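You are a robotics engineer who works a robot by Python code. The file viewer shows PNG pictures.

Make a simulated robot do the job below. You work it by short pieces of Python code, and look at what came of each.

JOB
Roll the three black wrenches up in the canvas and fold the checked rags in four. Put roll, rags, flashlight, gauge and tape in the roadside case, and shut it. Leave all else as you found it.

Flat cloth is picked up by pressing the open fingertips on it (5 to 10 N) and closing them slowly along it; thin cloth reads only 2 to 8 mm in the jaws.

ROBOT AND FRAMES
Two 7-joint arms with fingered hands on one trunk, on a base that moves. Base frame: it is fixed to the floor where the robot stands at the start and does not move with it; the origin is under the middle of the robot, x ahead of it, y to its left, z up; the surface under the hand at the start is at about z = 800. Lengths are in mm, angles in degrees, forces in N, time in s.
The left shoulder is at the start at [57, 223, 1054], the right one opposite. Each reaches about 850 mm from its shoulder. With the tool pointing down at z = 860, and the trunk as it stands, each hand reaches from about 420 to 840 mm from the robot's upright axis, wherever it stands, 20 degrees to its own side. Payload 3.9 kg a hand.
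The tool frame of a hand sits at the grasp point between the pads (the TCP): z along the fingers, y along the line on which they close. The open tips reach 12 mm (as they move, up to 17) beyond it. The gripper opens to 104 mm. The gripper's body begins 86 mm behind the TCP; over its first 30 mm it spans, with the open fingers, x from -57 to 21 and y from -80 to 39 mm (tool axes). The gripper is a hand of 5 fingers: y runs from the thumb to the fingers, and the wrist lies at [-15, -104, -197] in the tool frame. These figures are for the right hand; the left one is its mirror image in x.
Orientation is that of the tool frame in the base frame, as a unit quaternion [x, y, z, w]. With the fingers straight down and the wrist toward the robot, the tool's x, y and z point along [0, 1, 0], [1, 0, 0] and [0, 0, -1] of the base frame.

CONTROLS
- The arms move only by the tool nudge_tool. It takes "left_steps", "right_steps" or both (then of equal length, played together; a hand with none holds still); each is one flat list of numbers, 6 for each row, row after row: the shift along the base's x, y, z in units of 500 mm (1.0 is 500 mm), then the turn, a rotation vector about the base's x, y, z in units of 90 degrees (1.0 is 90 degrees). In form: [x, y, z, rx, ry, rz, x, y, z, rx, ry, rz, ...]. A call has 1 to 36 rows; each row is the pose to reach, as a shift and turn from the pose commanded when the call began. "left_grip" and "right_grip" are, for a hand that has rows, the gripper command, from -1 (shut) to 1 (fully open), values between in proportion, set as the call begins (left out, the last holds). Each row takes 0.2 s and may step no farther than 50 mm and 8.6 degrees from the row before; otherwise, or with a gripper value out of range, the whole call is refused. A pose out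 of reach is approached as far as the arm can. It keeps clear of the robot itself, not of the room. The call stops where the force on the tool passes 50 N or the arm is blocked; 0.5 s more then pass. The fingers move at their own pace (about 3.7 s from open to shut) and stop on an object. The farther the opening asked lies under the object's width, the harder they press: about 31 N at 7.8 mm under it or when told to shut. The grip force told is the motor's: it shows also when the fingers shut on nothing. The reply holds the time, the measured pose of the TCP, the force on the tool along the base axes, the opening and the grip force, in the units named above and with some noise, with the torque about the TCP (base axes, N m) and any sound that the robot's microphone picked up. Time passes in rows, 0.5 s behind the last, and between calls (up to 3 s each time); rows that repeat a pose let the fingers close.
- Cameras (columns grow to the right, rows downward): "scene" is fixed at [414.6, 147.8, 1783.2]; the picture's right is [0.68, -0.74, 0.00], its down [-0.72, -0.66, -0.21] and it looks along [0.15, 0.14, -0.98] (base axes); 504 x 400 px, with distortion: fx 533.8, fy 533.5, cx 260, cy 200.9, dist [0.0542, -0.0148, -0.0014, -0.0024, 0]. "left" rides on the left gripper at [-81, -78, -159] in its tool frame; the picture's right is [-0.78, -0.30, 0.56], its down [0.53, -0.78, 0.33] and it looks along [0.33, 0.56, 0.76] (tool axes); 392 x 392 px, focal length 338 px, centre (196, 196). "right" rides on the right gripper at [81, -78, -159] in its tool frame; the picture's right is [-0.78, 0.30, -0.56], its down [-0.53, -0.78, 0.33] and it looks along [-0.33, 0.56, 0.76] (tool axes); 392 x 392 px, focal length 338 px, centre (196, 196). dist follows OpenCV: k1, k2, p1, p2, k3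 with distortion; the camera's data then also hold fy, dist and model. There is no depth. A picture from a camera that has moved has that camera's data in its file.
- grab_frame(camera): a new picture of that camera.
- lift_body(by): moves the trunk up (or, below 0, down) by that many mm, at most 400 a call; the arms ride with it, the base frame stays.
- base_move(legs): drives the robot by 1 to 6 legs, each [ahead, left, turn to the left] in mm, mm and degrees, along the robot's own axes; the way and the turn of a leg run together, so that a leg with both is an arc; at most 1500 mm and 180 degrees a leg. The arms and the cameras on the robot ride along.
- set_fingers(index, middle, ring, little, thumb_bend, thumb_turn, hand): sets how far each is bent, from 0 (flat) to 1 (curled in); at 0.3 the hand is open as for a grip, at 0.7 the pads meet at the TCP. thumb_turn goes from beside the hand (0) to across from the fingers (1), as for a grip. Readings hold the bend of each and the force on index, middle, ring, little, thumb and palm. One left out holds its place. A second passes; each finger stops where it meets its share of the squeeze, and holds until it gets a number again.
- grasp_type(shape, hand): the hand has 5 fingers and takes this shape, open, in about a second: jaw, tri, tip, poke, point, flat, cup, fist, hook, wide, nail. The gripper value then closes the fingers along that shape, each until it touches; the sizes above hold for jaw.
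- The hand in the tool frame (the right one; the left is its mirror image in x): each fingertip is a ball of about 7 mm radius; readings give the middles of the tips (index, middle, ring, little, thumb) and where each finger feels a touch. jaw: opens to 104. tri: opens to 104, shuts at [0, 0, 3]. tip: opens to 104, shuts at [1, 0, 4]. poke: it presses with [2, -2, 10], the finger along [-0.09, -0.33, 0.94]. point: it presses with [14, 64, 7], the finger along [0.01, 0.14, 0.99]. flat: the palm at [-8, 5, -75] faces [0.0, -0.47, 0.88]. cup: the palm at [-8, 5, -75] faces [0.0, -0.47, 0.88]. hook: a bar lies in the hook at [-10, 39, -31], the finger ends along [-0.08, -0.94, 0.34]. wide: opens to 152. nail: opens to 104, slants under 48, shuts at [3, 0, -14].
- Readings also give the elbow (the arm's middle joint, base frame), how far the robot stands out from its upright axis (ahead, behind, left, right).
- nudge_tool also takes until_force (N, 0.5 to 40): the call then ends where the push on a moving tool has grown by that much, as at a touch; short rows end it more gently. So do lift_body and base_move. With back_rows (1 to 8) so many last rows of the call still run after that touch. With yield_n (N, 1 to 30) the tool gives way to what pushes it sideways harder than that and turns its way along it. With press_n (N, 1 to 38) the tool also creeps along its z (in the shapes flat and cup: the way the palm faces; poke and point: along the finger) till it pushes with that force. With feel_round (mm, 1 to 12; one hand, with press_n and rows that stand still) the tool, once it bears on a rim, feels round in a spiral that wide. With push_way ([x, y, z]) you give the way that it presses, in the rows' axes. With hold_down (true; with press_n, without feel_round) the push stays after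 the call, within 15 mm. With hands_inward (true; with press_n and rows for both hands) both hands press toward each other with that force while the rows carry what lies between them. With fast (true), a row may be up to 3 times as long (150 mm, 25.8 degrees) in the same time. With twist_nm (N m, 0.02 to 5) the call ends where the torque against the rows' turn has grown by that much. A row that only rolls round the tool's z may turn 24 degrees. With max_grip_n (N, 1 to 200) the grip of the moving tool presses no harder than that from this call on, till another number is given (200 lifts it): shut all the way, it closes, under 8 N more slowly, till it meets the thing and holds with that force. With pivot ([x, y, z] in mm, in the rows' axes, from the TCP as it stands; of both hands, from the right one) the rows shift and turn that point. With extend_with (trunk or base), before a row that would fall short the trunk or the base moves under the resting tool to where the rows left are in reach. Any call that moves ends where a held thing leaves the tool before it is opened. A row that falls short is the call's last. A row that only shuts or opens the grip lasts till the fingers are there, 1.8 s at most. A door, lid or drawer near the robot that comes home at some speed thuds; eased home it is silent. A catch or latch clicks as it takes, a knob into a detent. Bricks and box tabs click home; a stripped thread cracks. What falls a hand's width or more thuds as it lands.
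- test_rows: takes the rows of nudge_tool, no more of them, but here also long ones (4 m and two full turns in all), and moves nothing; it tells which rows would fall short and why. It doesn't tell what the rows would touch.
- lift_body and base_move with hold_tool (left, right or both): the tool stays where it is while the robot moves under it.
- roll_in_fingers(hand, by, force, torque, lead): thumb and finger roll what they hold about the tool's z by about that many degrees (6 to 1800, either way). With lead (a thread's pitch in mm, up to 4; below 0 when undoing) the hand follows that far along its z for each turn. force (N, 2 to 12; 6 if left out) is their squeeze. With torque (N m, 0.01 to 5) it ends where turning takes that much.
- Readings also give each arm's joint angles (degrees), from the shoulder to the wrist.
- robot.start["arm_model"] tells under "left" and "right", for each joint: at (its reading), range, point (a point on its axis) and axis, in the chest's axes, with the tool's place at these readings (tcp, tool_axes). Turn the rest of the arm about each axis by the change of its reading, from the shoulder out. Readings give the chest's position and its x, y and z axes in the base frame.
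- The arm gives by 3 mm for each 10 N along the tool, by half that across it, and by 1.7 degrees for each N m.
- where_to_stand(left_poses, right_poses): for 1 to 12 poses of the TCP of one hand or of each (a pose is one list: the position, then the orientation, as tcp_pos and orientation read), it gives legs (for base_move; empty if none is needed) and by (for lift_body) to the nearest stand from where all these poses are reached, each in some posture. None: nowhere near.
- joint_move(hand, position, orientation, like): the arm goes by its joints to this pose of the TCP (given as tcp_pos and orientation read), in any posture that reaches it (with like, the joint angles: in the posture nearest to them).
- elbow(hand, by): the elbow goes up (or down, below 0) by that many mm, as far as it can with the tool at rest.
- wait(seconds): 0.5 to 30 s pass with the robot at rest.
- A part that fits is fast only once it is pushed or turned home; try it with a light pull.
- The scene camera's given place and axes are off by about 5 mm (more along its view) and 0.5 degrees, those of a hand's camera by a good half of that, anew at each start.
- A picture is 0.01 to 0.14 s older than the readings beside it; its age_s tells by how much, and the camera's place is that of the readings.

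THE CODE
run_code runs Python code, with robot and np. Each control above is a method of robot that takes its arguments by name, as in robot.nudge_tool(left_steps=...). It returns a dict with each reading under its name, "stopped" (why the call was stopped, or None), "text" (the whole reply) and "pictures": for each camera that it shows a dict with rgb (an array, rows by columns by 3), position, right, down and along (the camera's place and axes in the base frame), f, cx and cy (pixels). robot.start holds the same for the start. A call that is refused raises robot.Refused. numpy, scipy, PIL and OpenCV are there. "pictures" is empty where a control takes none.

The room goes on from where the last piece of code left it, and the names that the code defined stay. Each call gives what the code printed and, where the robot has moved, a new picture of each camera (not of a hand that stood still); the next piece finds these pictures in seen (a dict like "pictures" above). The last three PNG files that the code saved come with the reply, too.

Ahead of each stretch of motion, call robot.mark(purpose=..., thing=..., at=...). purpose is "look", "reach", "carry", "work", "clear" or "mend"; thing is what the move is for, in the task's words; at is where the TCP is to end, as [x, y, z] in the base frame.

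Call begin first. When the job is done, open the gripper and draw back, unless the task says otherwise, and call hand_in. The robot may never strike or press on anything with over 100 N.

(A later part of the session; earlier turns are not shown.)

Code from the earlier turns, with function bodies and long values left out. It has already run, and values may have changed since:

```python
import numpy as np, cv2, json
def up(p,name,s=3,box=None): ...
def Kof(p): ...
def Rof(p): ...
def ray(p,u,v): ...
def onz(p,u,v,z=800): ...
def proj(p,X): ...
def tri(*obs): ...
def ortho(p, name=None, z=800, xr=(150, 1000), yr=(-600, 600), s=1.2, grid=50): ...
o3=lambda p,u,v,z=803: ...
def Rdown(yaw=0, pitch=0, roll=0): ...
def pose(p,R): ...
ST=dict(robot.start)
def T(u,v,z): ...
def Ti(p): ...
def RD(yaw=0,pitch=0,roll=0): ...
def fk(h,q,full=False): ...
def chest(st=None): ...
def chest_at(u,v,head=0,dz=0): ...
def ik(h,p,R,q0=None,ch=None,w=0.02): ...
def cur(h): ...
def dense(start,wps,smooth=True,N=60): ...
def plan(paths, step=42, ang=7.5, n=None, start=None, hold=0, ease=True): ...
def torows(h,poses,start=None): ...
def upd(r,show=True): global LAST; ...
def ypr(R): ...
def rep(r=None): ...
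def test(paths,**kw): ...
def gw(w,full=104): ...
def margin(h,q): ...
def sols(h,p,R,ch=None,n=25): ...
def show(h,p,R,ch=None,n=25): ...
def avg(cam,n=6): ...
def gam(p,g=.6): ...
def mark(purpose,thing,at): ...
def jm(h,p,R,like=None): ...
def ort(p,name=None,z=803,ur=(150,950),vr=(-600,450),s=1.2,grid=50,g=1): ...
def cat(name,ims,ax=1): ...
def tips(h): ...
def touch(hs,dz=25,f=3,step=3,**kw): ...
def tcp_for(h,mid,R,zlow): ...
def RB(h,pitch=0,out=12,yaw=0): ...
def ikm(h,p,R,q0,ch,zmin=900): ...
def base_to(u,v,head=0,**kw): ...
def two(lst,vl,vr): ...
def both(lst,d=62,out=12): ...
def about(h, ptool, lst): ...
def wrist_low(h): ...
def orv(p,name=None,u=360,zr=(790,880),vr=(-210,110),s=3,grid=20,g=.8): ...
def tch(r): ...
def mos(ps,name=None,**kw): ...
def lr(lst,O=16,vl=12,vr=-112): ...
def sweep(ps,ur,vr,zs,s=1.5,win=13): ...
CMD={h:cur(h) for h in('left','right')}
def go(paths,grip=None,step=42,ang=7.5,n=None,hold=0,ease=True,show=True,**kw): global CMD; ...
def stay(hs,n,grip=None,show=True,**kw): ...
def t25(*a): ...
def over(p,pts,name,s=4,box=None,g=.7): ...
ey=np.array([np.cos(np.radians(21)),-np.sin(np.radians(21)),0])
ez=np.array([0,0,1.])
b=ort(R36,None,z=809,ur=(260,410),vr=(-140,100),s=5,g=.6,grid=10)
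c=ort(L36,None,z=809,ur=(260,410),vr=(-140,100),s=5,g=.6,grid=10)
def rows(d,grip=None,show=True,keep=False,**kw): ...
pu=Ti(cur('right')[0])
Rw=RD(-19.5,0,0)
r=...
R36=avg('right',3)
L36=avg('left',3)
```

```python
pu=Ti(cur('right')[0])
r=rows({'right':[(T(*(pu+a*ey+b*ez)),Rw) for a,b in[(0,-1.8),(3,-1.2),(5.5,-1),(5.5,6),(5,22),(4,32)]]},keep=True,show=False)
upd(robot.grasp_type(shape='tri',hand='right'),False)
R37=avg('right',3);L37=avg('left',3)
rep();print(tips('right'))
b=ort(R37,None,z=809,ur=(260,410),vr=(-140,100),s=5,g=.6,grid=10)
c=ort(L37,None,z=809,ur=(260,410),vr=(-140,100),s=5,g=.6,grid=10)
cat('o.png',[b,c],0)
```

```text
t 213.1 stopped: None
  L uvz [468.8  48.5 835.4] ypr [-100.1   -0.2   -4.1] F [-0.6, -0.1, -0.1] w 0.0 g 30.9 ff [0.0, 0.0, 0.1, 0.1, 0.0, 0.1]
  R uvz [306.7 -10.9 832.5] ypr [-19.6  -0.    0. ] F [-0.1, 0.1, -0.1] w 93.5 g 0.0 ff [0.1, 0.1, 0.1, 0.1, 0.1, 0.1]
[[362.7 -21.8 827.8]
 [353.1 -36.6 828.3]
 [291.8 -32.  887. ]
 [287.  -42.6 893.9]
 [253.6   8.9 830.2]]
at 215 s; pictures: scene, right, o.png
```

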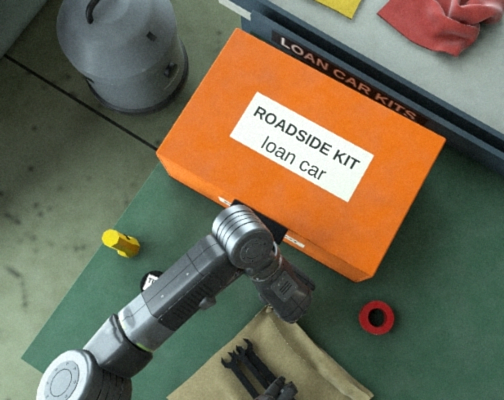

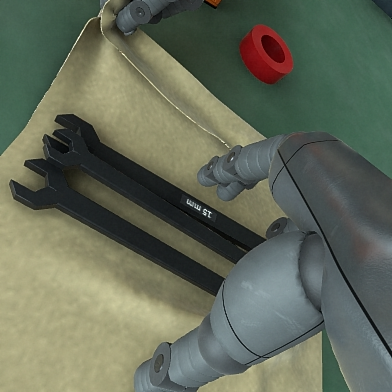

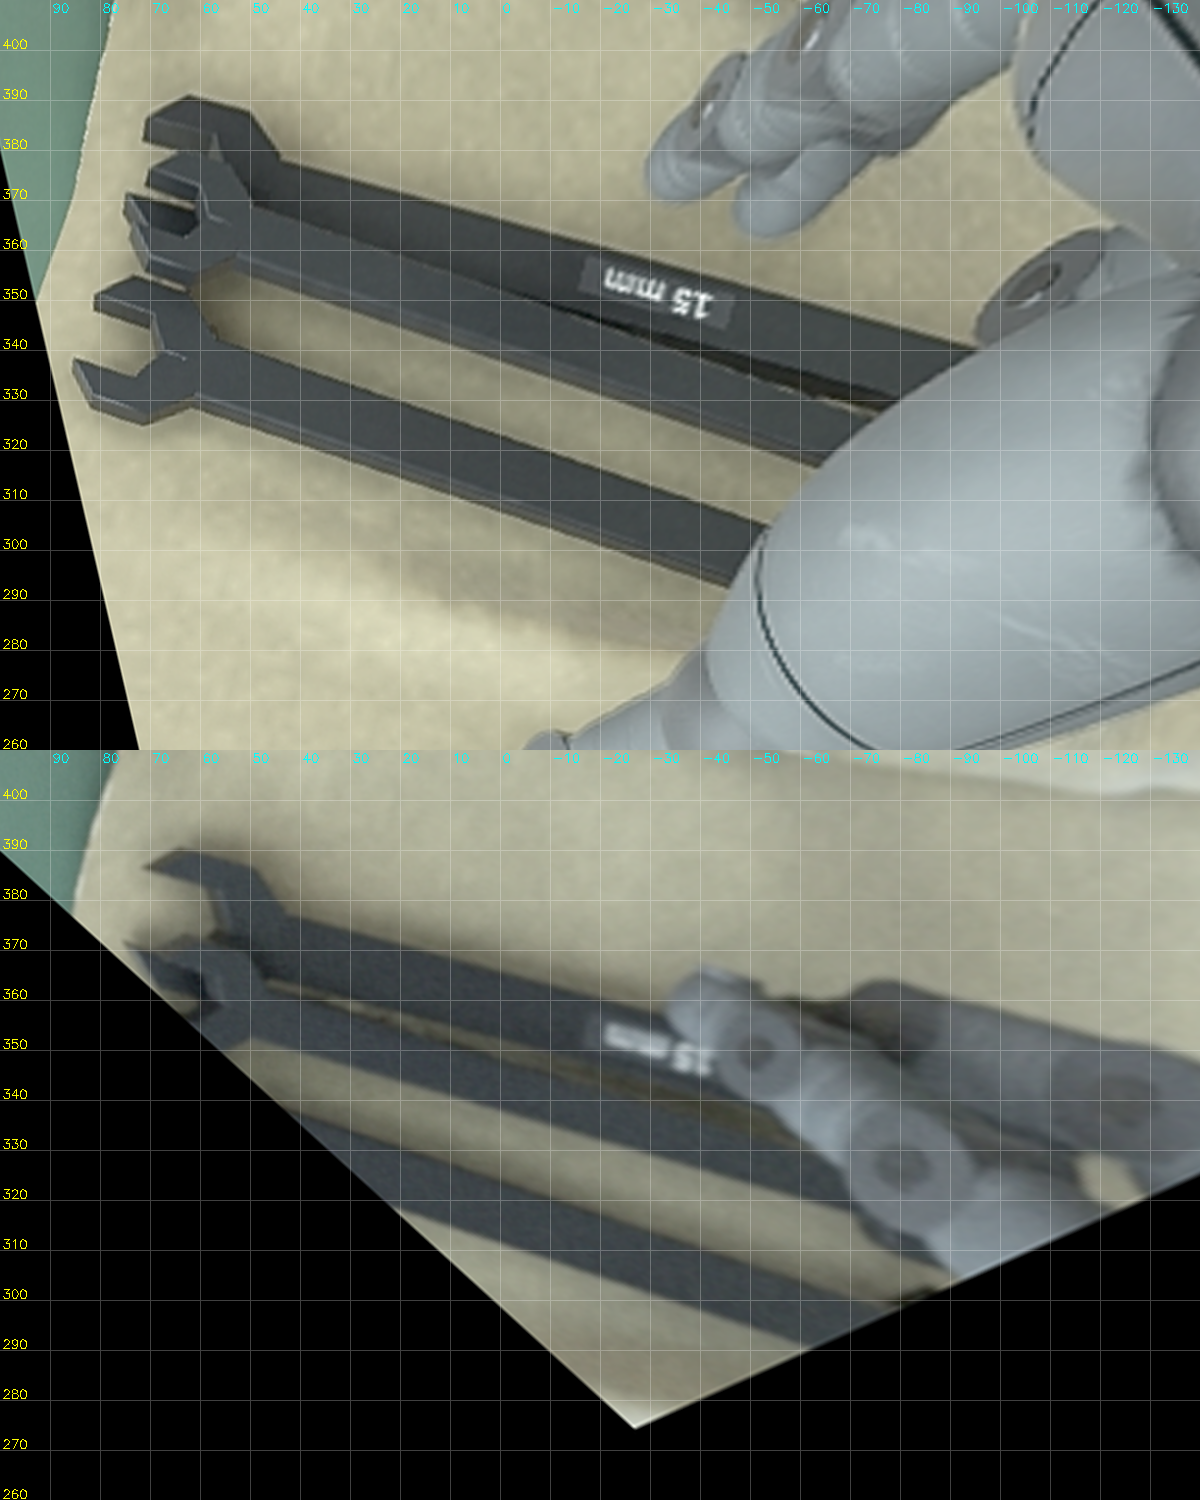

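```python
Rw=RD(-18.3,0,0);ey=np.array([np.cos(np.radians(18.3)),-np.sin(np.radians(18.3)),0])
r=go({'right':[(T(312.1,-7,830),Rw)]},grip={'right':gw(17)},n=13,ease=False)
print(tips('right').round(1),ST['right_fingertips'])
t=tips('right')
# index offset from the wrench's far edge
for i in (0,1): print(((t[i]-np.array([318.3,-12,0]))@ey).round(1))
print(((t[4]-np.array([305.7,-12,0]))@ey).round(1))
R38=avg('right',3);L38=avg('left',3)
pts=[(*t[0],7),(*t[1],7),(*t[4],7)]
a=over(R38,pts,None,5,(100,150,280,350));b=over(L38,pts,None,5,(212,0,392,200));cat('o.png',[a,b])
```

```text
t 219.8 stopped: None
  L uvz [468.8  48.5 835.2] ypr [-100.1   -0.2   -4.2] F [-0.7, 0.0, -0.4] w 0.0 g 30.8 ff [0.0, 0.0, 0.1, 0.1, 0.0, 0.0]
  R uvz [312.6  -6.9 829.3] ypr [-18.   -0.2  -0.2] F [-0.4, -0.2, -0.1] w 18.1 g 0.0 ff [0.0, 0.1, 0.0, 0.1, 0.0, 0.1]
   ["right joints allow a turn about the tool's z of: [80.0, -250.0]"]
[[330.6  -3.7 825.2]
 [325.3 -20.9 824.6]
 [298.5 -28.3 883.9]
 [294.5 -38.3 891.7]
 [296.7  -1.8 826.1]] [[8.6, 16.1, 4.0], [-9.4, 16.4, 4.7], [-24.9, -6.9, -54.5], [-35.7, -7.7, -62.3], [0.0, -16.7, 3.2]]
9.0
9.4
-11.8
at 220 s; pictures: scene, right, o.png
```

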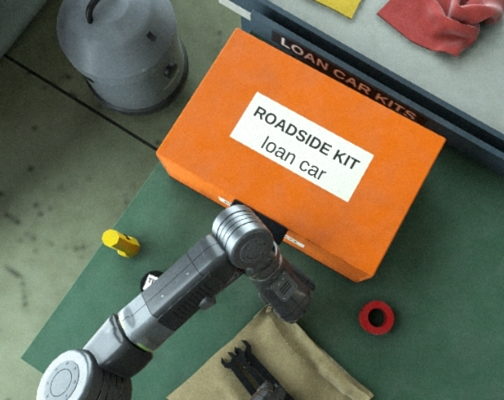

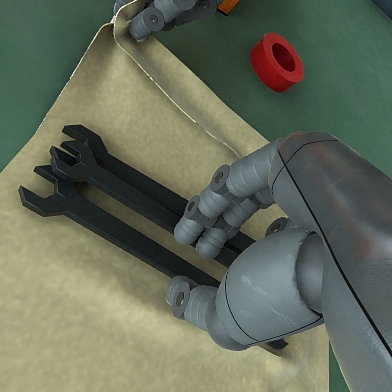

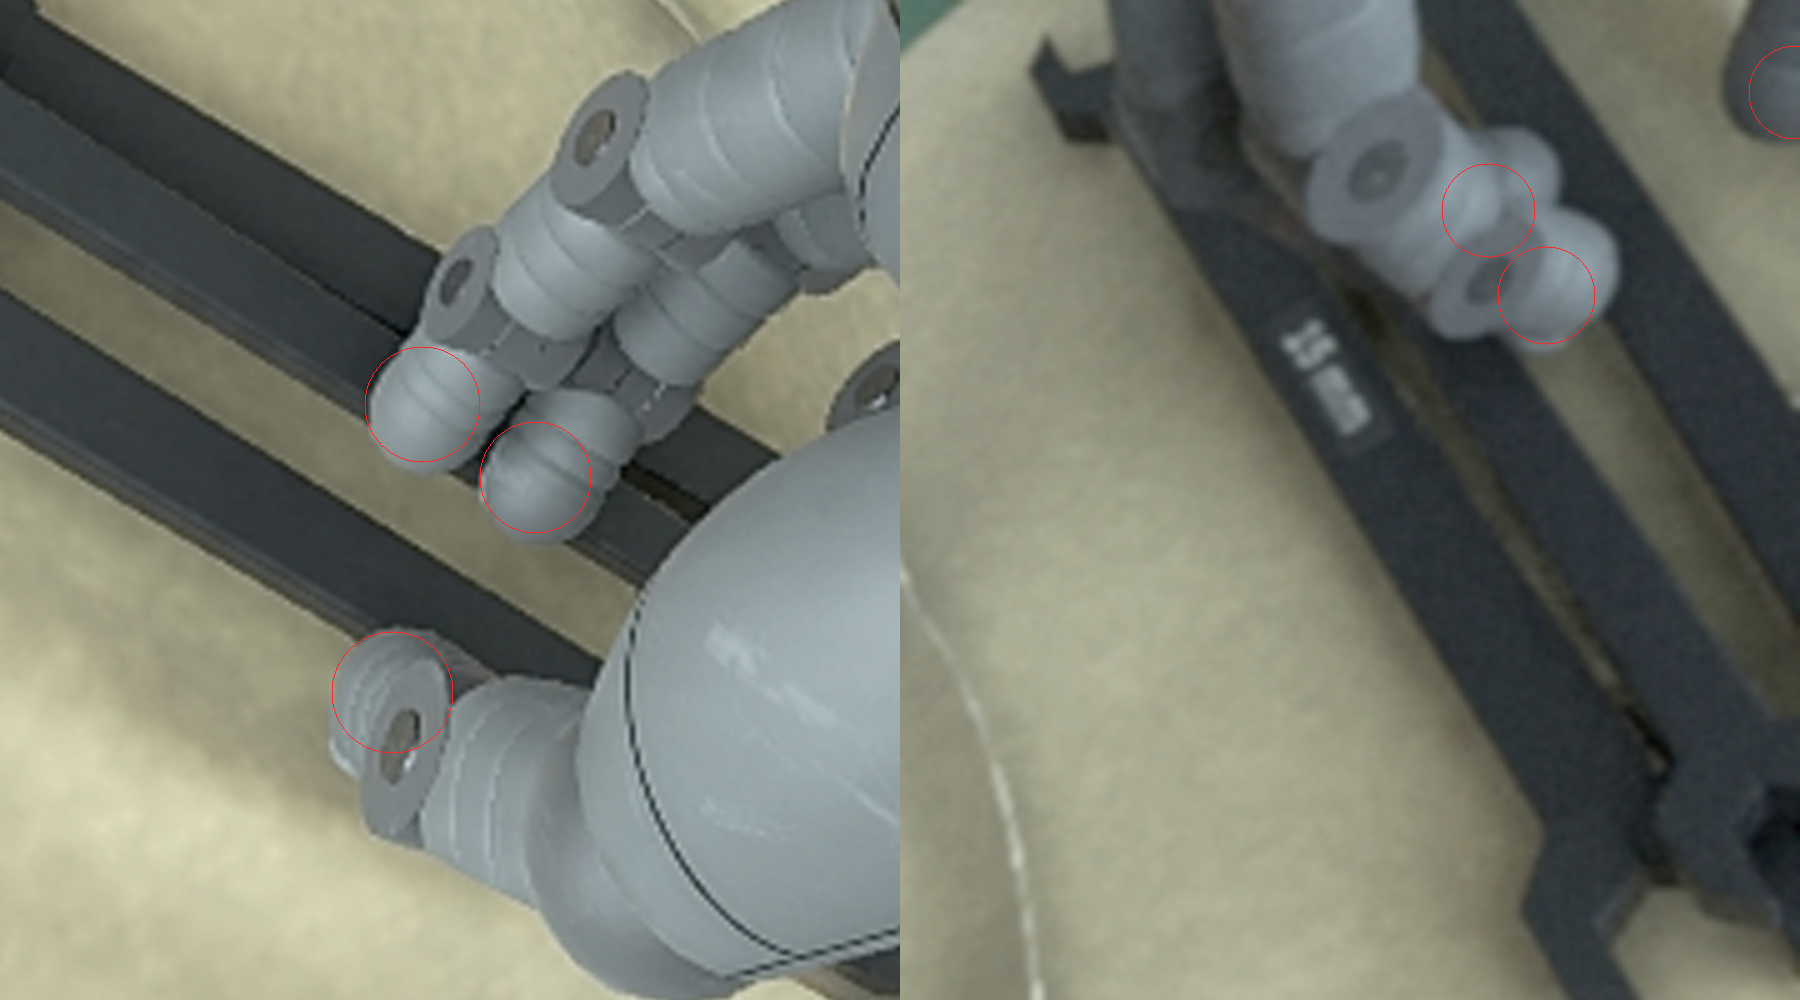

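```python
pu=Ti(cur('right')[0]);tg=pu-1.3*ey
r=go({'right':[(T(tg[0],tg[1],812),Rw)]},step=3,until_force=3,ease=False)
print(tips('right')[[0,1,4]]);tch(r)
```

```text
t 221.5 stopped: stopped in row 6 (right hand): the force on the tool changed by as much as was asked; the commanded pose now lies on the row's line, as far along as the tool got
  L uvz [468.8  48.3 835.4] ypr [-100.1   -0.2   -4.2] F [-0.7, -0.3, -0.1] w 0.0 g 31.0 ff [0.0, 0.0, 0.1, 0.1, 0.0, 0.0]
  R uvz [311.7  -6.6 818.2] ypr [-18.3   0.2   0.1] F [-0.3, -0.2, 0.0] w 18.5 g 0.0 ff [0.3, 0.2, 0.0, 0.0, 0.0, 0.0]
   ["right joints allow a turn about the tool's z of: [80.0, -80.0]", "stopped in row 6 (right hand): the force on the tool changed by as much as was asked; the commanded pose now lies on the row's line, as far along as the tool got"]
[[328.9  -1.7 813.8]
 [324.4 -20.7 813.6]
 [295.8  -1.8 815.8]]
[]
at 222 s; pictures: scene, right
```

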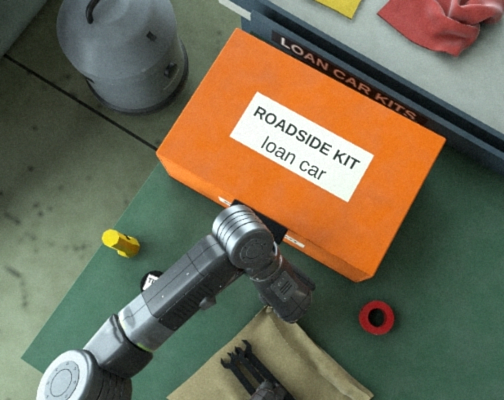

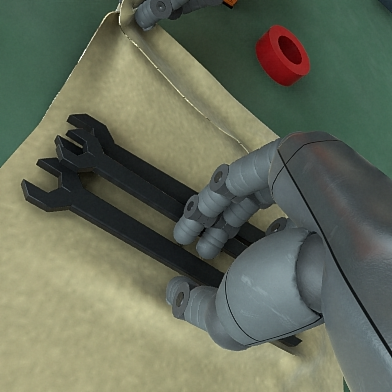

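```python
R38=avg('right',3);L38=avg('left',3)
up(gam(R38,.7),'r.png',2.5);up(gam(L38,.7),'l.png',2.5)
print(ST['right_fingertips'])
```

```text
[[10.1, 14.7, 4.5], [-9.4, 16.4, 4.7], [-24.9, -6.9, -54.5], [-35.7, -7.7, -62.3], [-0.4, -16.7, 2.3]]
at 222 s; pictures: r.png, l.png
```

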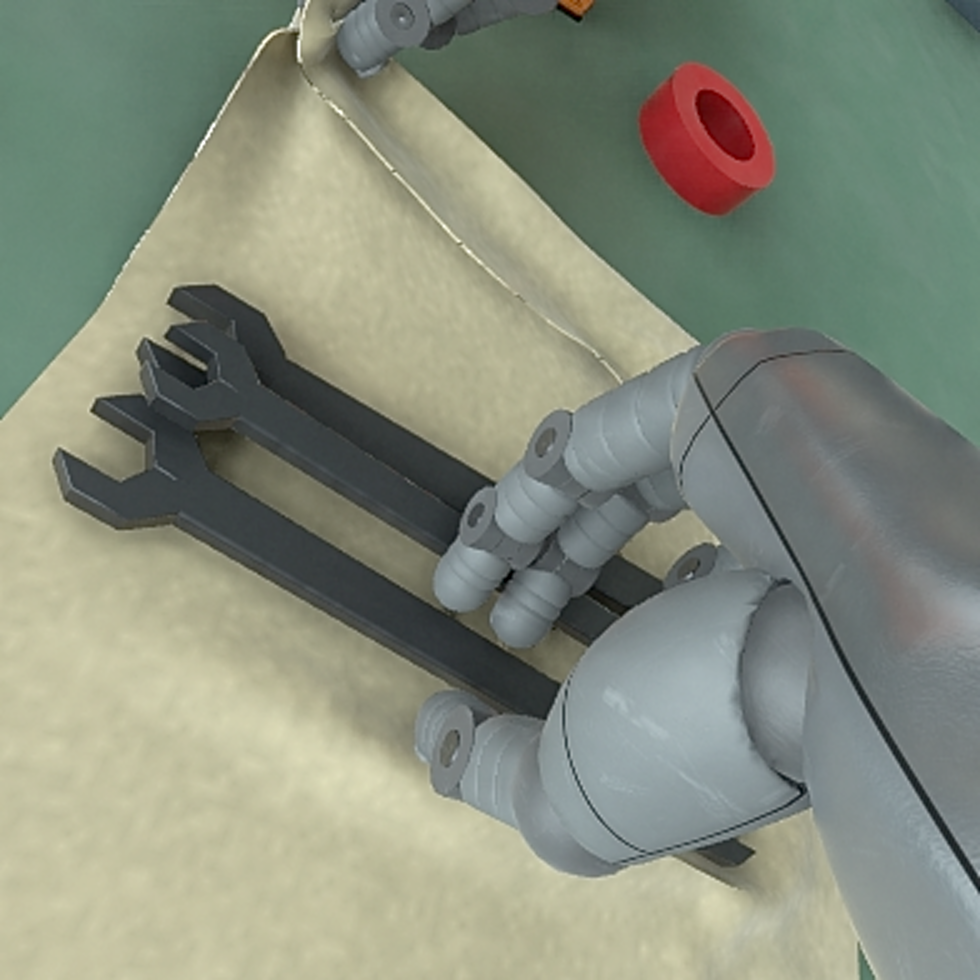

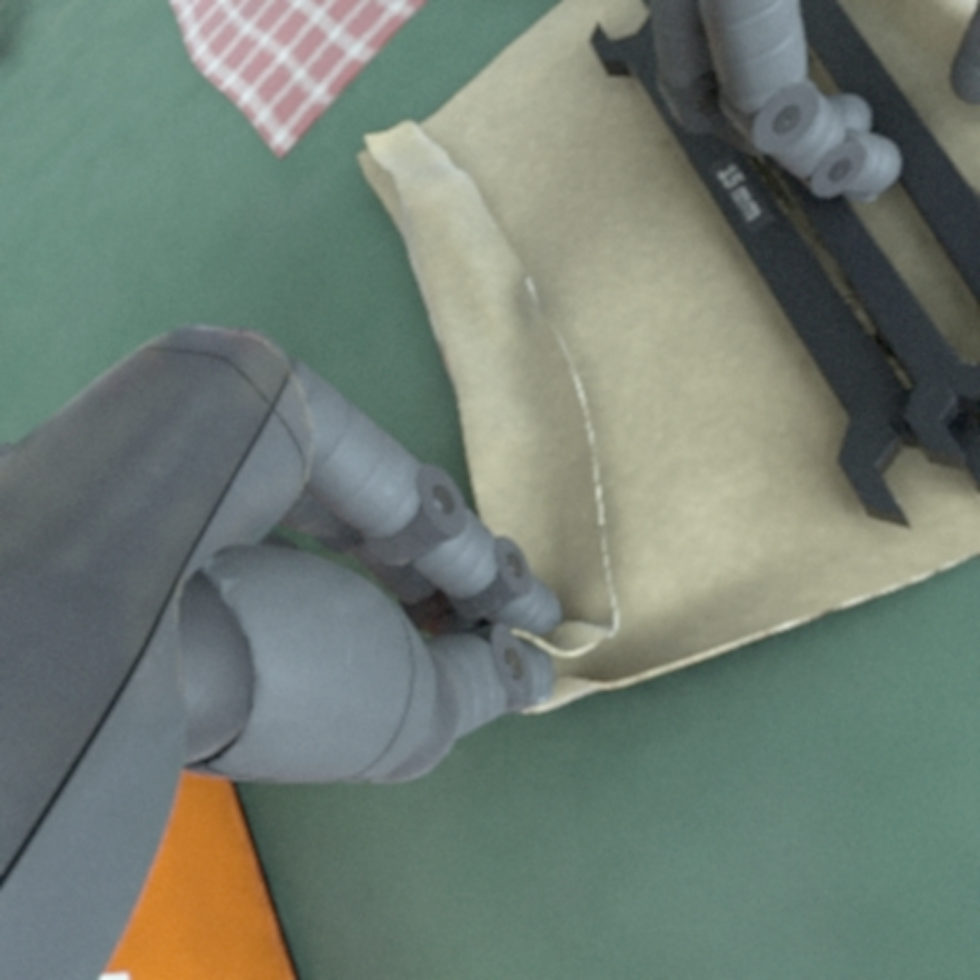

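```python
pu=Ti(cur('right')[0])
r=rows({'right':[(T(*(pu+a*ey+b*ez)),Rw) for a,b in[(-1.2,-1.5),(-2,-3),(-2.5,-4.6)]]})
print(tips('right')[[0,1,4]]);tch(r)
r=stay('right',3,-1,max_grip_n=14,press_n=2.5)
print(tips('right')[[0,1,4]]);tch(r)
R39=avg('right',3);L39=avg('left',3)
up(gam(R39,.7),'r.png',2.5);up(gam(L39,.7),'l.png',2.5)
```

```text
t 222.5 stopped: None
  L uvz [468.5  48.5 835.2] ypr [-100.1   -0.2   -4.2] F [-0.8, -0.3, -0.2] w 0.0 g 30.4 ff [0.0, 0.0, 0.0, 0.1, 0.1, 0.0]
  R uvz [310.   -5.7 815.5] ypr [-18.3   0.1   0.4] F [-0.2, -0.3, 3.3] w 19.1 g 0.1 ff [0.2, 3.3, 0.0, 0.1, 0.0, 0.0]
   ["right joints allow a turn about the tool's z of: [80.0, -80.0]"]
[[328.   -3.  810.9]
 [321.2 -19.1 812. ]
 [294.   -0.8 813.2]]
['right_touch: [-, [-8.3, 20.8, 4.8], -, -, -]']
t 224.8 stopped: None
  L uvz [468.6  48.6 835.3] ypr [-100.1   -0.2   -4.2] F [-0.6, -0.4, -0.1] w 0.0 g 30.7 ff [0.0, 0.1, 0.0, 0.1, 0.1, 0.0]
  R uvz [309.6  -6.  814.3] ypr [-18.3  -0.3   0.4] F [0.2, 0.2, 2.9] w 11.5 g 5.1 ff [2.2, 1.3, 0.1, 0.1, 3.4, 0.1]
   ["right joints allow a turn about the tool's z of: [80.0, -80.0]"]
[[324.4  -2.6 810.2]
 [319.4 -18.6 811.4]
 [300.7  -2.8 812.6]]
['right_touch: [[7.4, 8.2, 7.0], [-9.5, 8.1, 5.9], -, -, [0.7, -5.0, 6.1]]']
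at 225 s; pictures: scene, right, r.png, l.png
```

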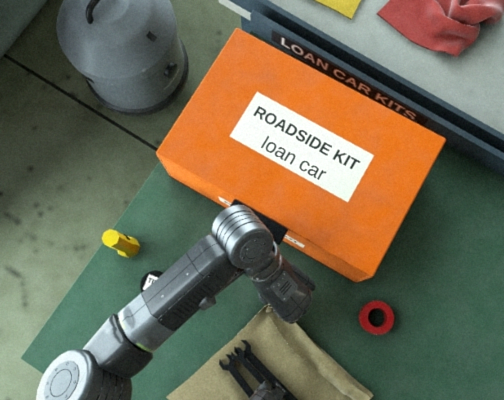

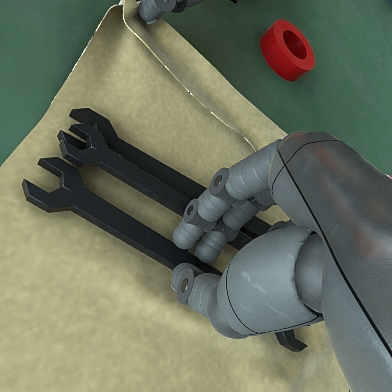

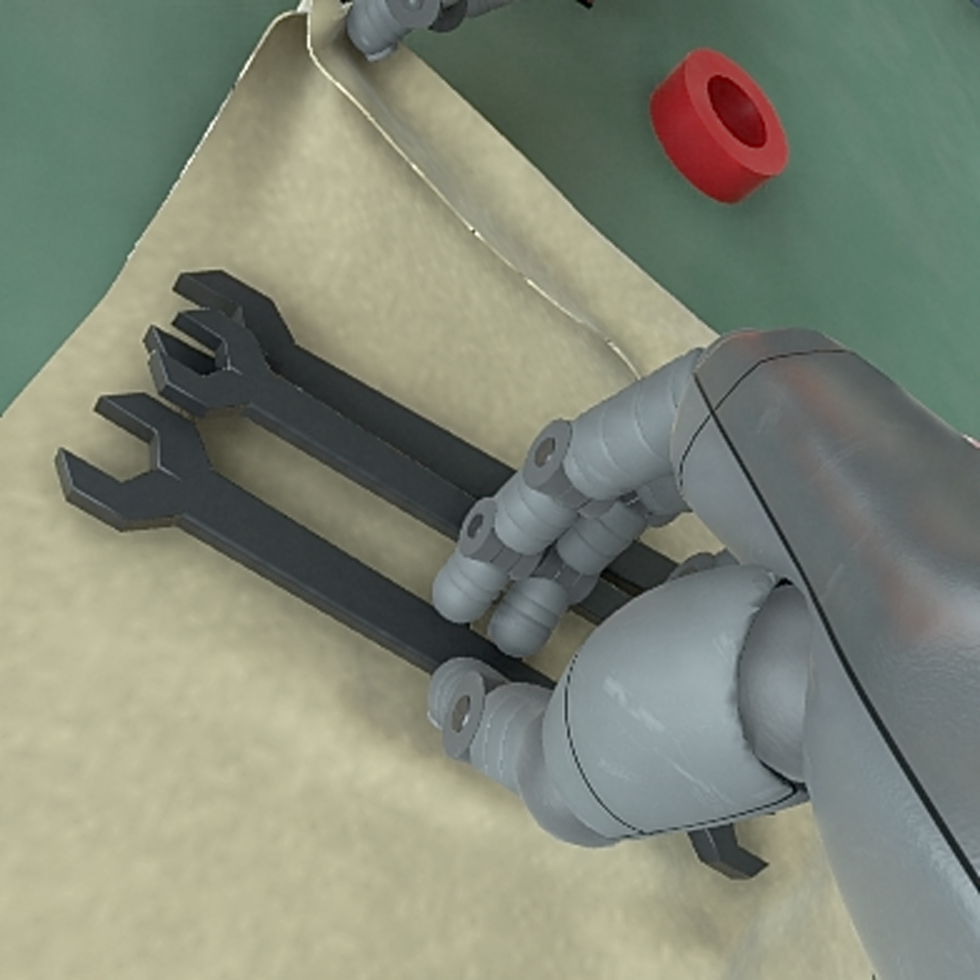

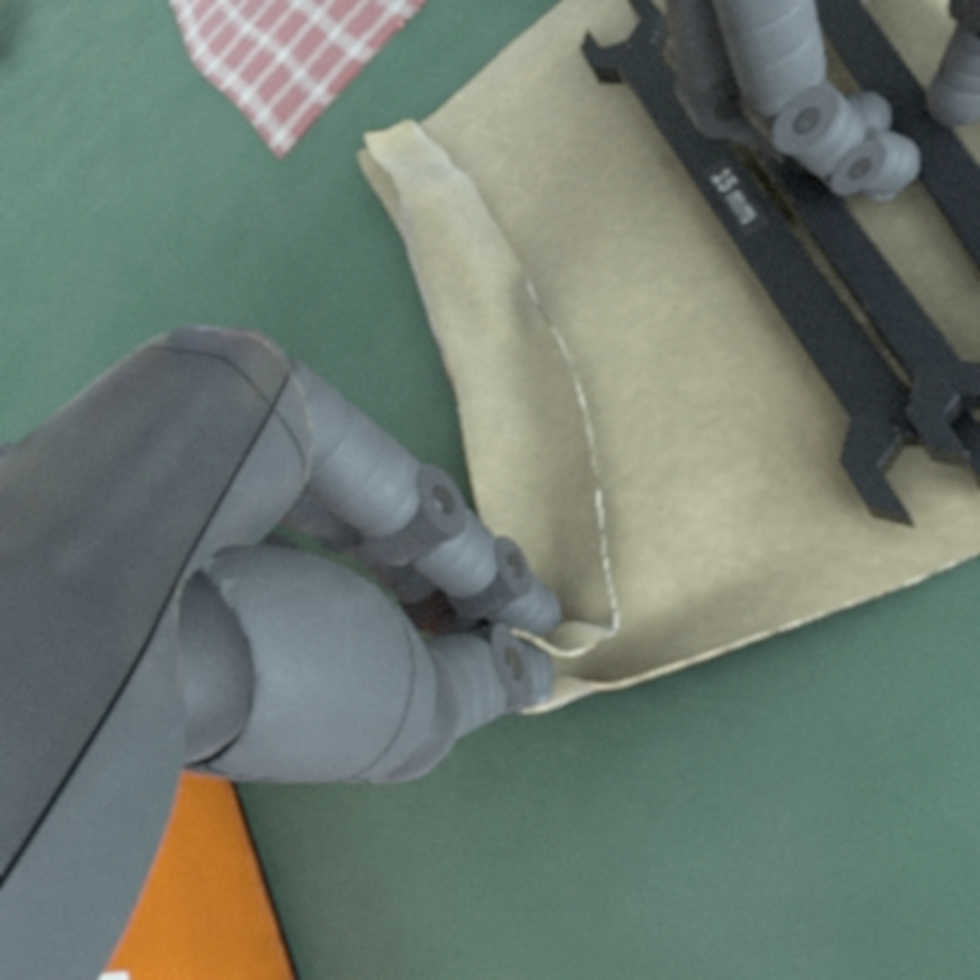

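```python
pu=Ti(cur('right')[0])
mark('carry','black wrench',T(350,-30,825))
r=rows({'right':[(T(*(pu+b*ez)),Rw) for b in[1,4,9,16,24,27,27]]})
print(tips('right')[[0,1,4]]);tch(r)
R39=avg('right',3);L39=avg('left',3)
up(gam(R39,.7),'r.png',2.5);up(gam(L39,.7),'l.png',2.5)
```

```text
t 226.0 stopped: stopped in row 5 (right hand): the held thing left the tool; the commanded pose is now the measured one
  L uvz [468.7  48.5 835.4] ypr [-100.1   -0.2   -4.1] F [-0.7, -0.2, -0.2] w 0.0 g 31.0 ff [0.0, 0.0, 0.0, 0.0, 0.0, 0.0]
  R uvz [309.2  -5.8 829.5] ypr [-18.3  -0.2  -0.4] F [0.0, 0.0, -0.2] w 4.0 g 0.0 ff [0.0, 0.1, 0.0, 0.1, 0.0, 0.0]
   ["right joints allow a turn about the tool's z of: [80.0, -250.0]", 'stopped in row 5 (right hand): the held thing left the tool; the commanded pose is now the measured one']
[[321.3  -0.6 825.5]
 [315.6 -17.2 825.4]
 [301.5  -2.8 827. ]]
[]
at 226 s; pictures: scene, right, r.png, l.png
```

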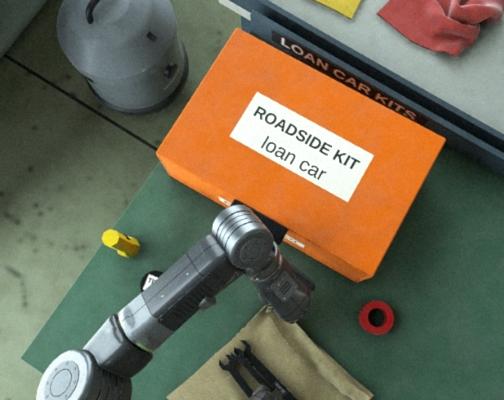

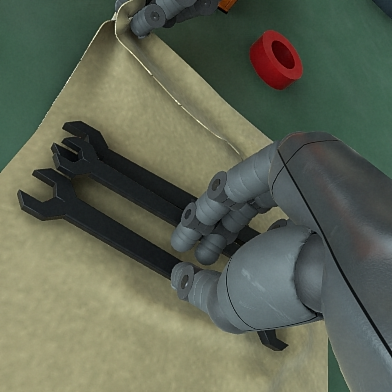

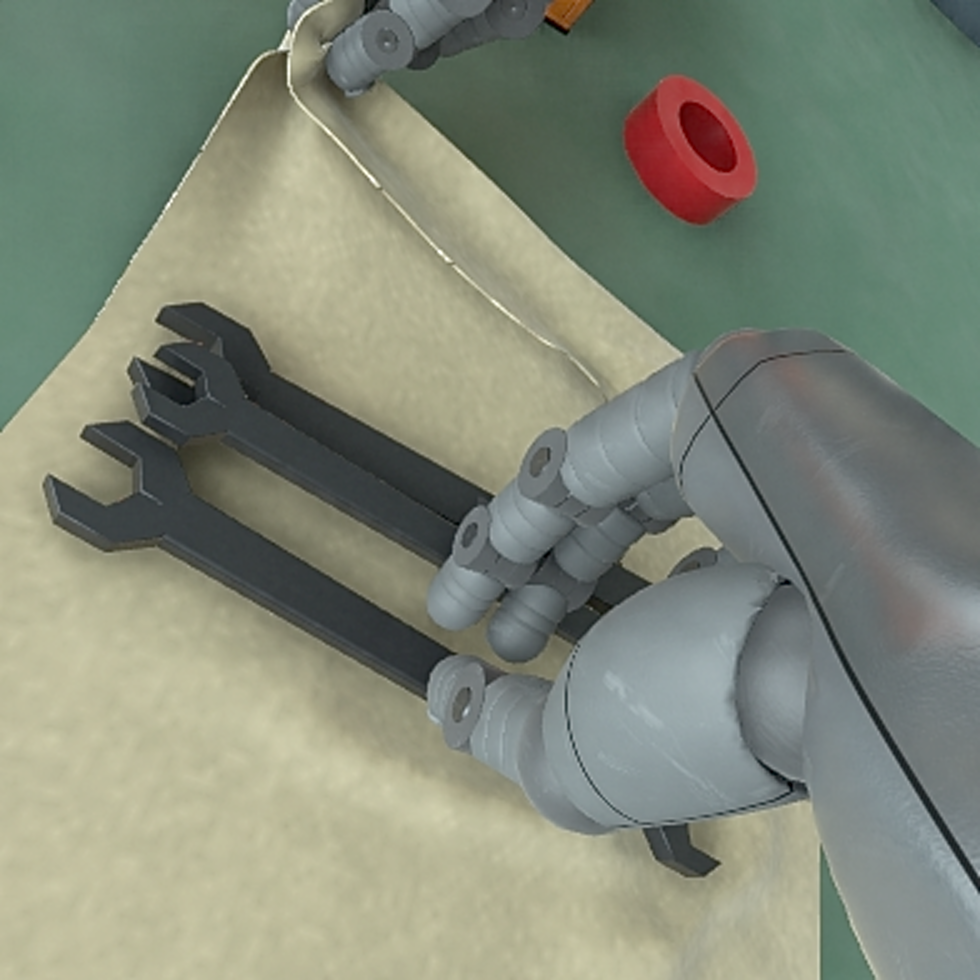

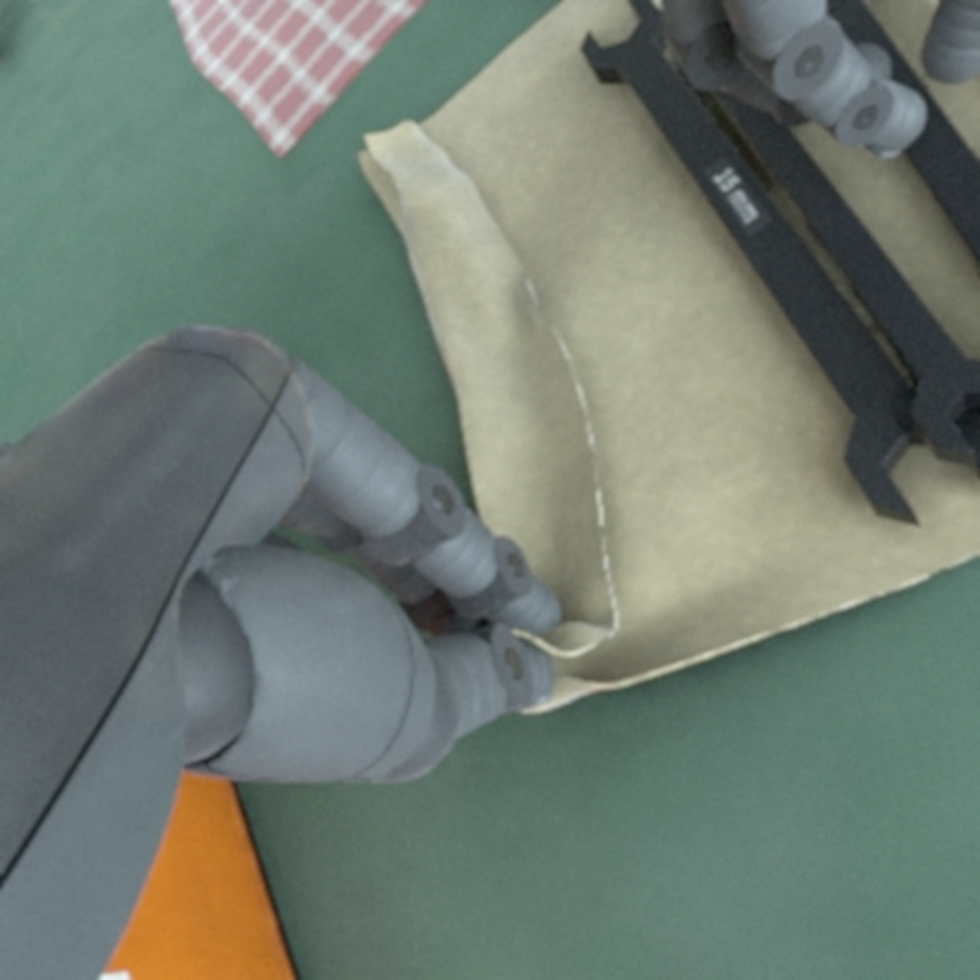

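```python
b=ort(R39,None,z=809,ur=(250,410),vr=(-140,100),s=5,g=.6,grid=10)
c=ort(L39,None,z=809,ur=(250,410),vr=(-140,100),s=5,g=.6,grid=10)
cat('o.png',[b,c],0)
```

```text
at 226 s; pictures: o.png
```

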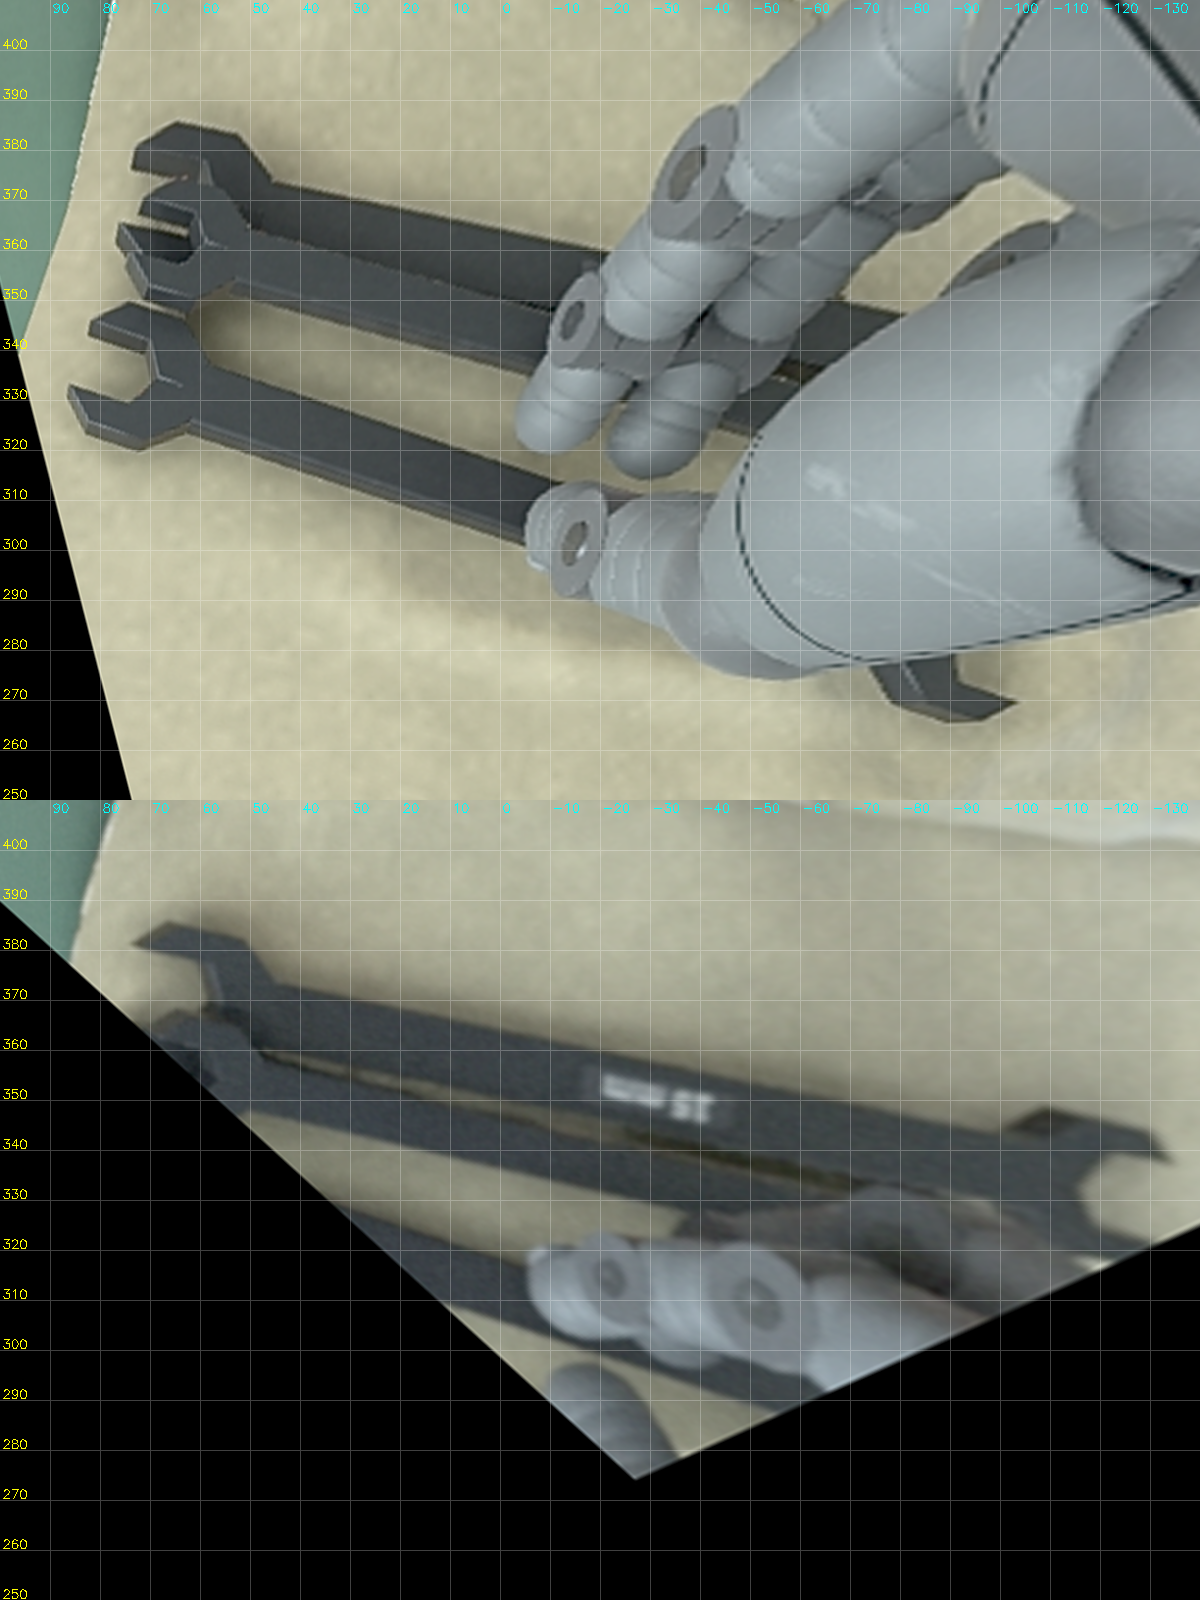

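```python
mark('mend','black wrench',T(307,-6.5,813))
Rw=RD(-18.3,5,0)
r=go({'right':[(T(307,-6.3,821),Rw)]},grip={'right':gw(17)},n=4,ease=False,show=False)
r=go({'right':[(T(307,-6.3,811),Rw)]},step=3,until_force=4,ease=False)
print(tips('right')[[0,1,4]]);tch(r)
r=stay('right',3,None,press_n=5)
print(tips('right')[[0,1,4]]);tch(r)
```

```text
t 228.7 stopped: stopped in row 4 (right hand): the force on the tool changed by as much as was asked; the commanded pose now lies on the row's line, as far along as the tool got
  L uvz [468.8  48.4 835.4] ypr [-100.1   -0.2   -4.1] F [-0.8, -0.1, -0.5] w 0.0 g 30.8 ff [0.0, 0.1, 0.0, 0.0, 0.0, 0.0]
  R uvz [307.3  -6.  814. ] ypr [-18.3   5.1  -0. ] F [0.0, 0.1, 0.8] w 15.8 g 0.1 ff [0.0, 0.1, 0.1, 0.0, 0.1, 0.0]
   ["right joints allow a turn about the tool's z of: [70.0, -80.0]", "stopped in row 4 (right hand): the force on the tool changed by as much as was asked; the commanded pose now lies on the row's line, as far along as the tool got"]
[[324.7  -1.9 811. ]
 [319.6 -19.4 811.4]
 [293.   -1.1 809. ]]
[]
t 229.6 stopped: None
  L uvz [468.4  48.6 835.2] ypr [-100.1   -0.2   -4.2] F [-0.8, 0.0, -0.4] w 0.0 g 31.2 ff [0.0, 0.2, 0.0, 0.1, 0.0, 0.0]
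  R uvz [307.4  -6.  813.5] ypr [-18.3   5.1   0.1] F [-0.6, 0.3, 4.3] w 17.2 g 0.0 ff [0.1, 0.3, 0.0, 0.0, 1.2, 0.0]
   ["right joints allow a turn about the tool's z of: [70.0, -80.0]"]
[[324.8  -1.8 810.6]
 [319.7 -19.3 810.9]
 [293.1  -1.  808.5]]
['right_touch: [-, [-7.6, 27.3, 4.9], -, -, [3.4, -19.2, 12.3]]']
at 230 s; pictures: scene, right
```

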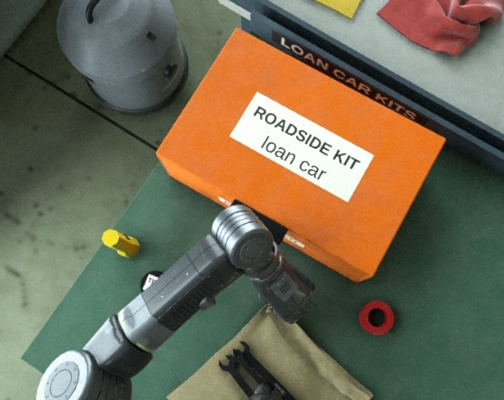

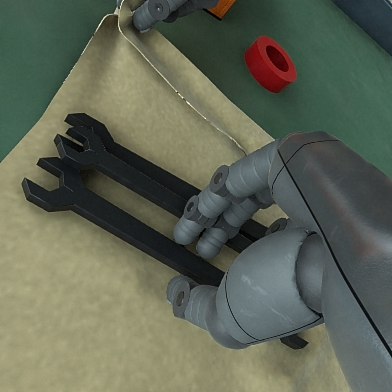

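```python
pu=Ti(cur('right')[0]);Rw=RD(-18.3,2,0)
r=rows({'right':[(T(*(pu-1.2*ey-1.0*ez)),Rw)]*2},press_n=5,show=False)
print(tips('right')[[0,1,4]]);tch(r)
r=stay('right',3,-1,max_grip_n=14,press_n=5)
print(tips('right')[[0,1,4]]);tch(r)
```

```text
[[323.4  -2.2 808.9]
 [317.7 -19.5 808.8]
 [291.7  -1.3 808.6]]
['right_touch: [-, [-8.1, 25.2, 3.1], -, -, [3.6, -19.7, 12.4]]']
t 232.1 stopped: None
  L uvz [468.6  48.5 835.4] ypr [-100.1   -0.2   -4.1] F [-0.7, -0.2, -0.6] w 0.0 g 31.0 ff [0.0, 0.0, 0.1, 0.1, 0.0, 0.0]
  R uvz [306.8  -5.9 813.4] ypr [-18.4   1.9   0.1] F [0.3, 0.4, 4.9] w 2.9 g 14.5 ff [7.9, 8.0, 0.0, 0.1, 15.7, 0.0]
   ["right joints allow a turn about the tool's z of: [70.0, -80.0]"]
[[318.5  -0.3 810. ]
 [313.2 -18.6 809.4]
 [295.4  -3.1 809.1]]
['right_touch: [[8.1, 4.6, 5.1], [-8.9, 6.2, 6.3], -, -, [0.7, -8.2, 5.0]]']
at 232 s; pictures: scene, right
```

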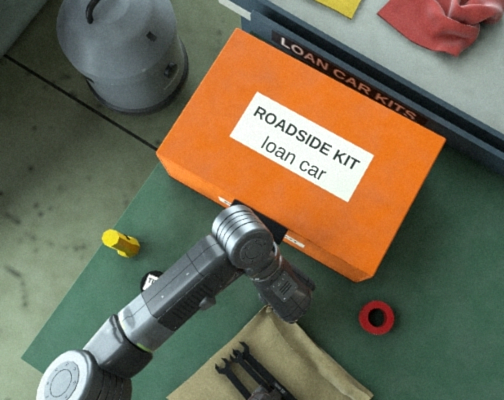

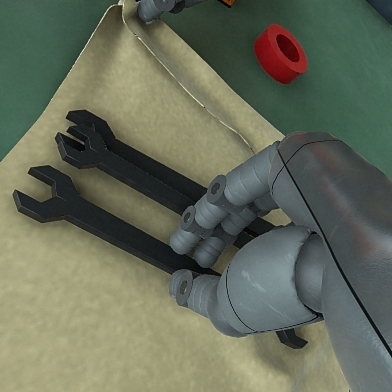

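```python
pu=Ti(cur('right')[0])
mark('carry','black wrench',T(350,-30,825))
r=rows({'right':[(T(*(pu+b*ez)),Rw) for b in[0,4,10,17,23,26]]})
print(tips('right')[[0,1,4]]);tch(r)
R40=avg('right',3);L40=avg('left',3)
up(gam(R40,.7),'r.png',2.5);up(gam(L40,.7),'l.png',2.5)
b=ort(R40,None,z=809,ur=(250,410),vr=(-140,100),s=4,g=.6,grid=10)
c=ort(L40,None,z=809,ur=(250,410),vr=(-140,100),s=4,g=.6,grid=10)
d=ort(R40,None,z=834.5,ur=(250,410),vr=(-140,100),s=4,g=.6,grid=10)
e=ort(L40,None,z=834.5,ur=(250,410),vr=(-140,100),s=4,g=.6,grid=10)
cat('o.png',[np.concatenate([b,c],0),np.concatenate([d,e],0)])
```

```text
t 233.8 stopped: None
  L uvz [468.8  48.6 835.4] ypr [-100.1   -0.2   -4.2] F [-0.7, -0.1, -0.7] w 0.0 g 30.9 ff [0.1, 0.0, 0.1, 0.0, 0.0, 0.1]
  R uvz [306.1  -6.4 837.9] ypr [-18.3   1.8  -0. ] F [-0.1, 0.0, -1.7] w 1.3 g 14.2 ff [0.1, 6.1, 0.0, 0.1, 8.8, 0.0]
   ["right joints allow a turn about the tool's z of: [80.0, -260.0]"]
[[311.6   0.1 835.6]
 [312.1 -16.  834.2]
 [301.4  -4.5 835.1]]
['right_touch: [-, [-8.0, 6.9, 11.9], -, -, [-1.4, -4.1, 7.2]]']
at 234 s; pictures: scene, right, r.png, l.png, o.png
```

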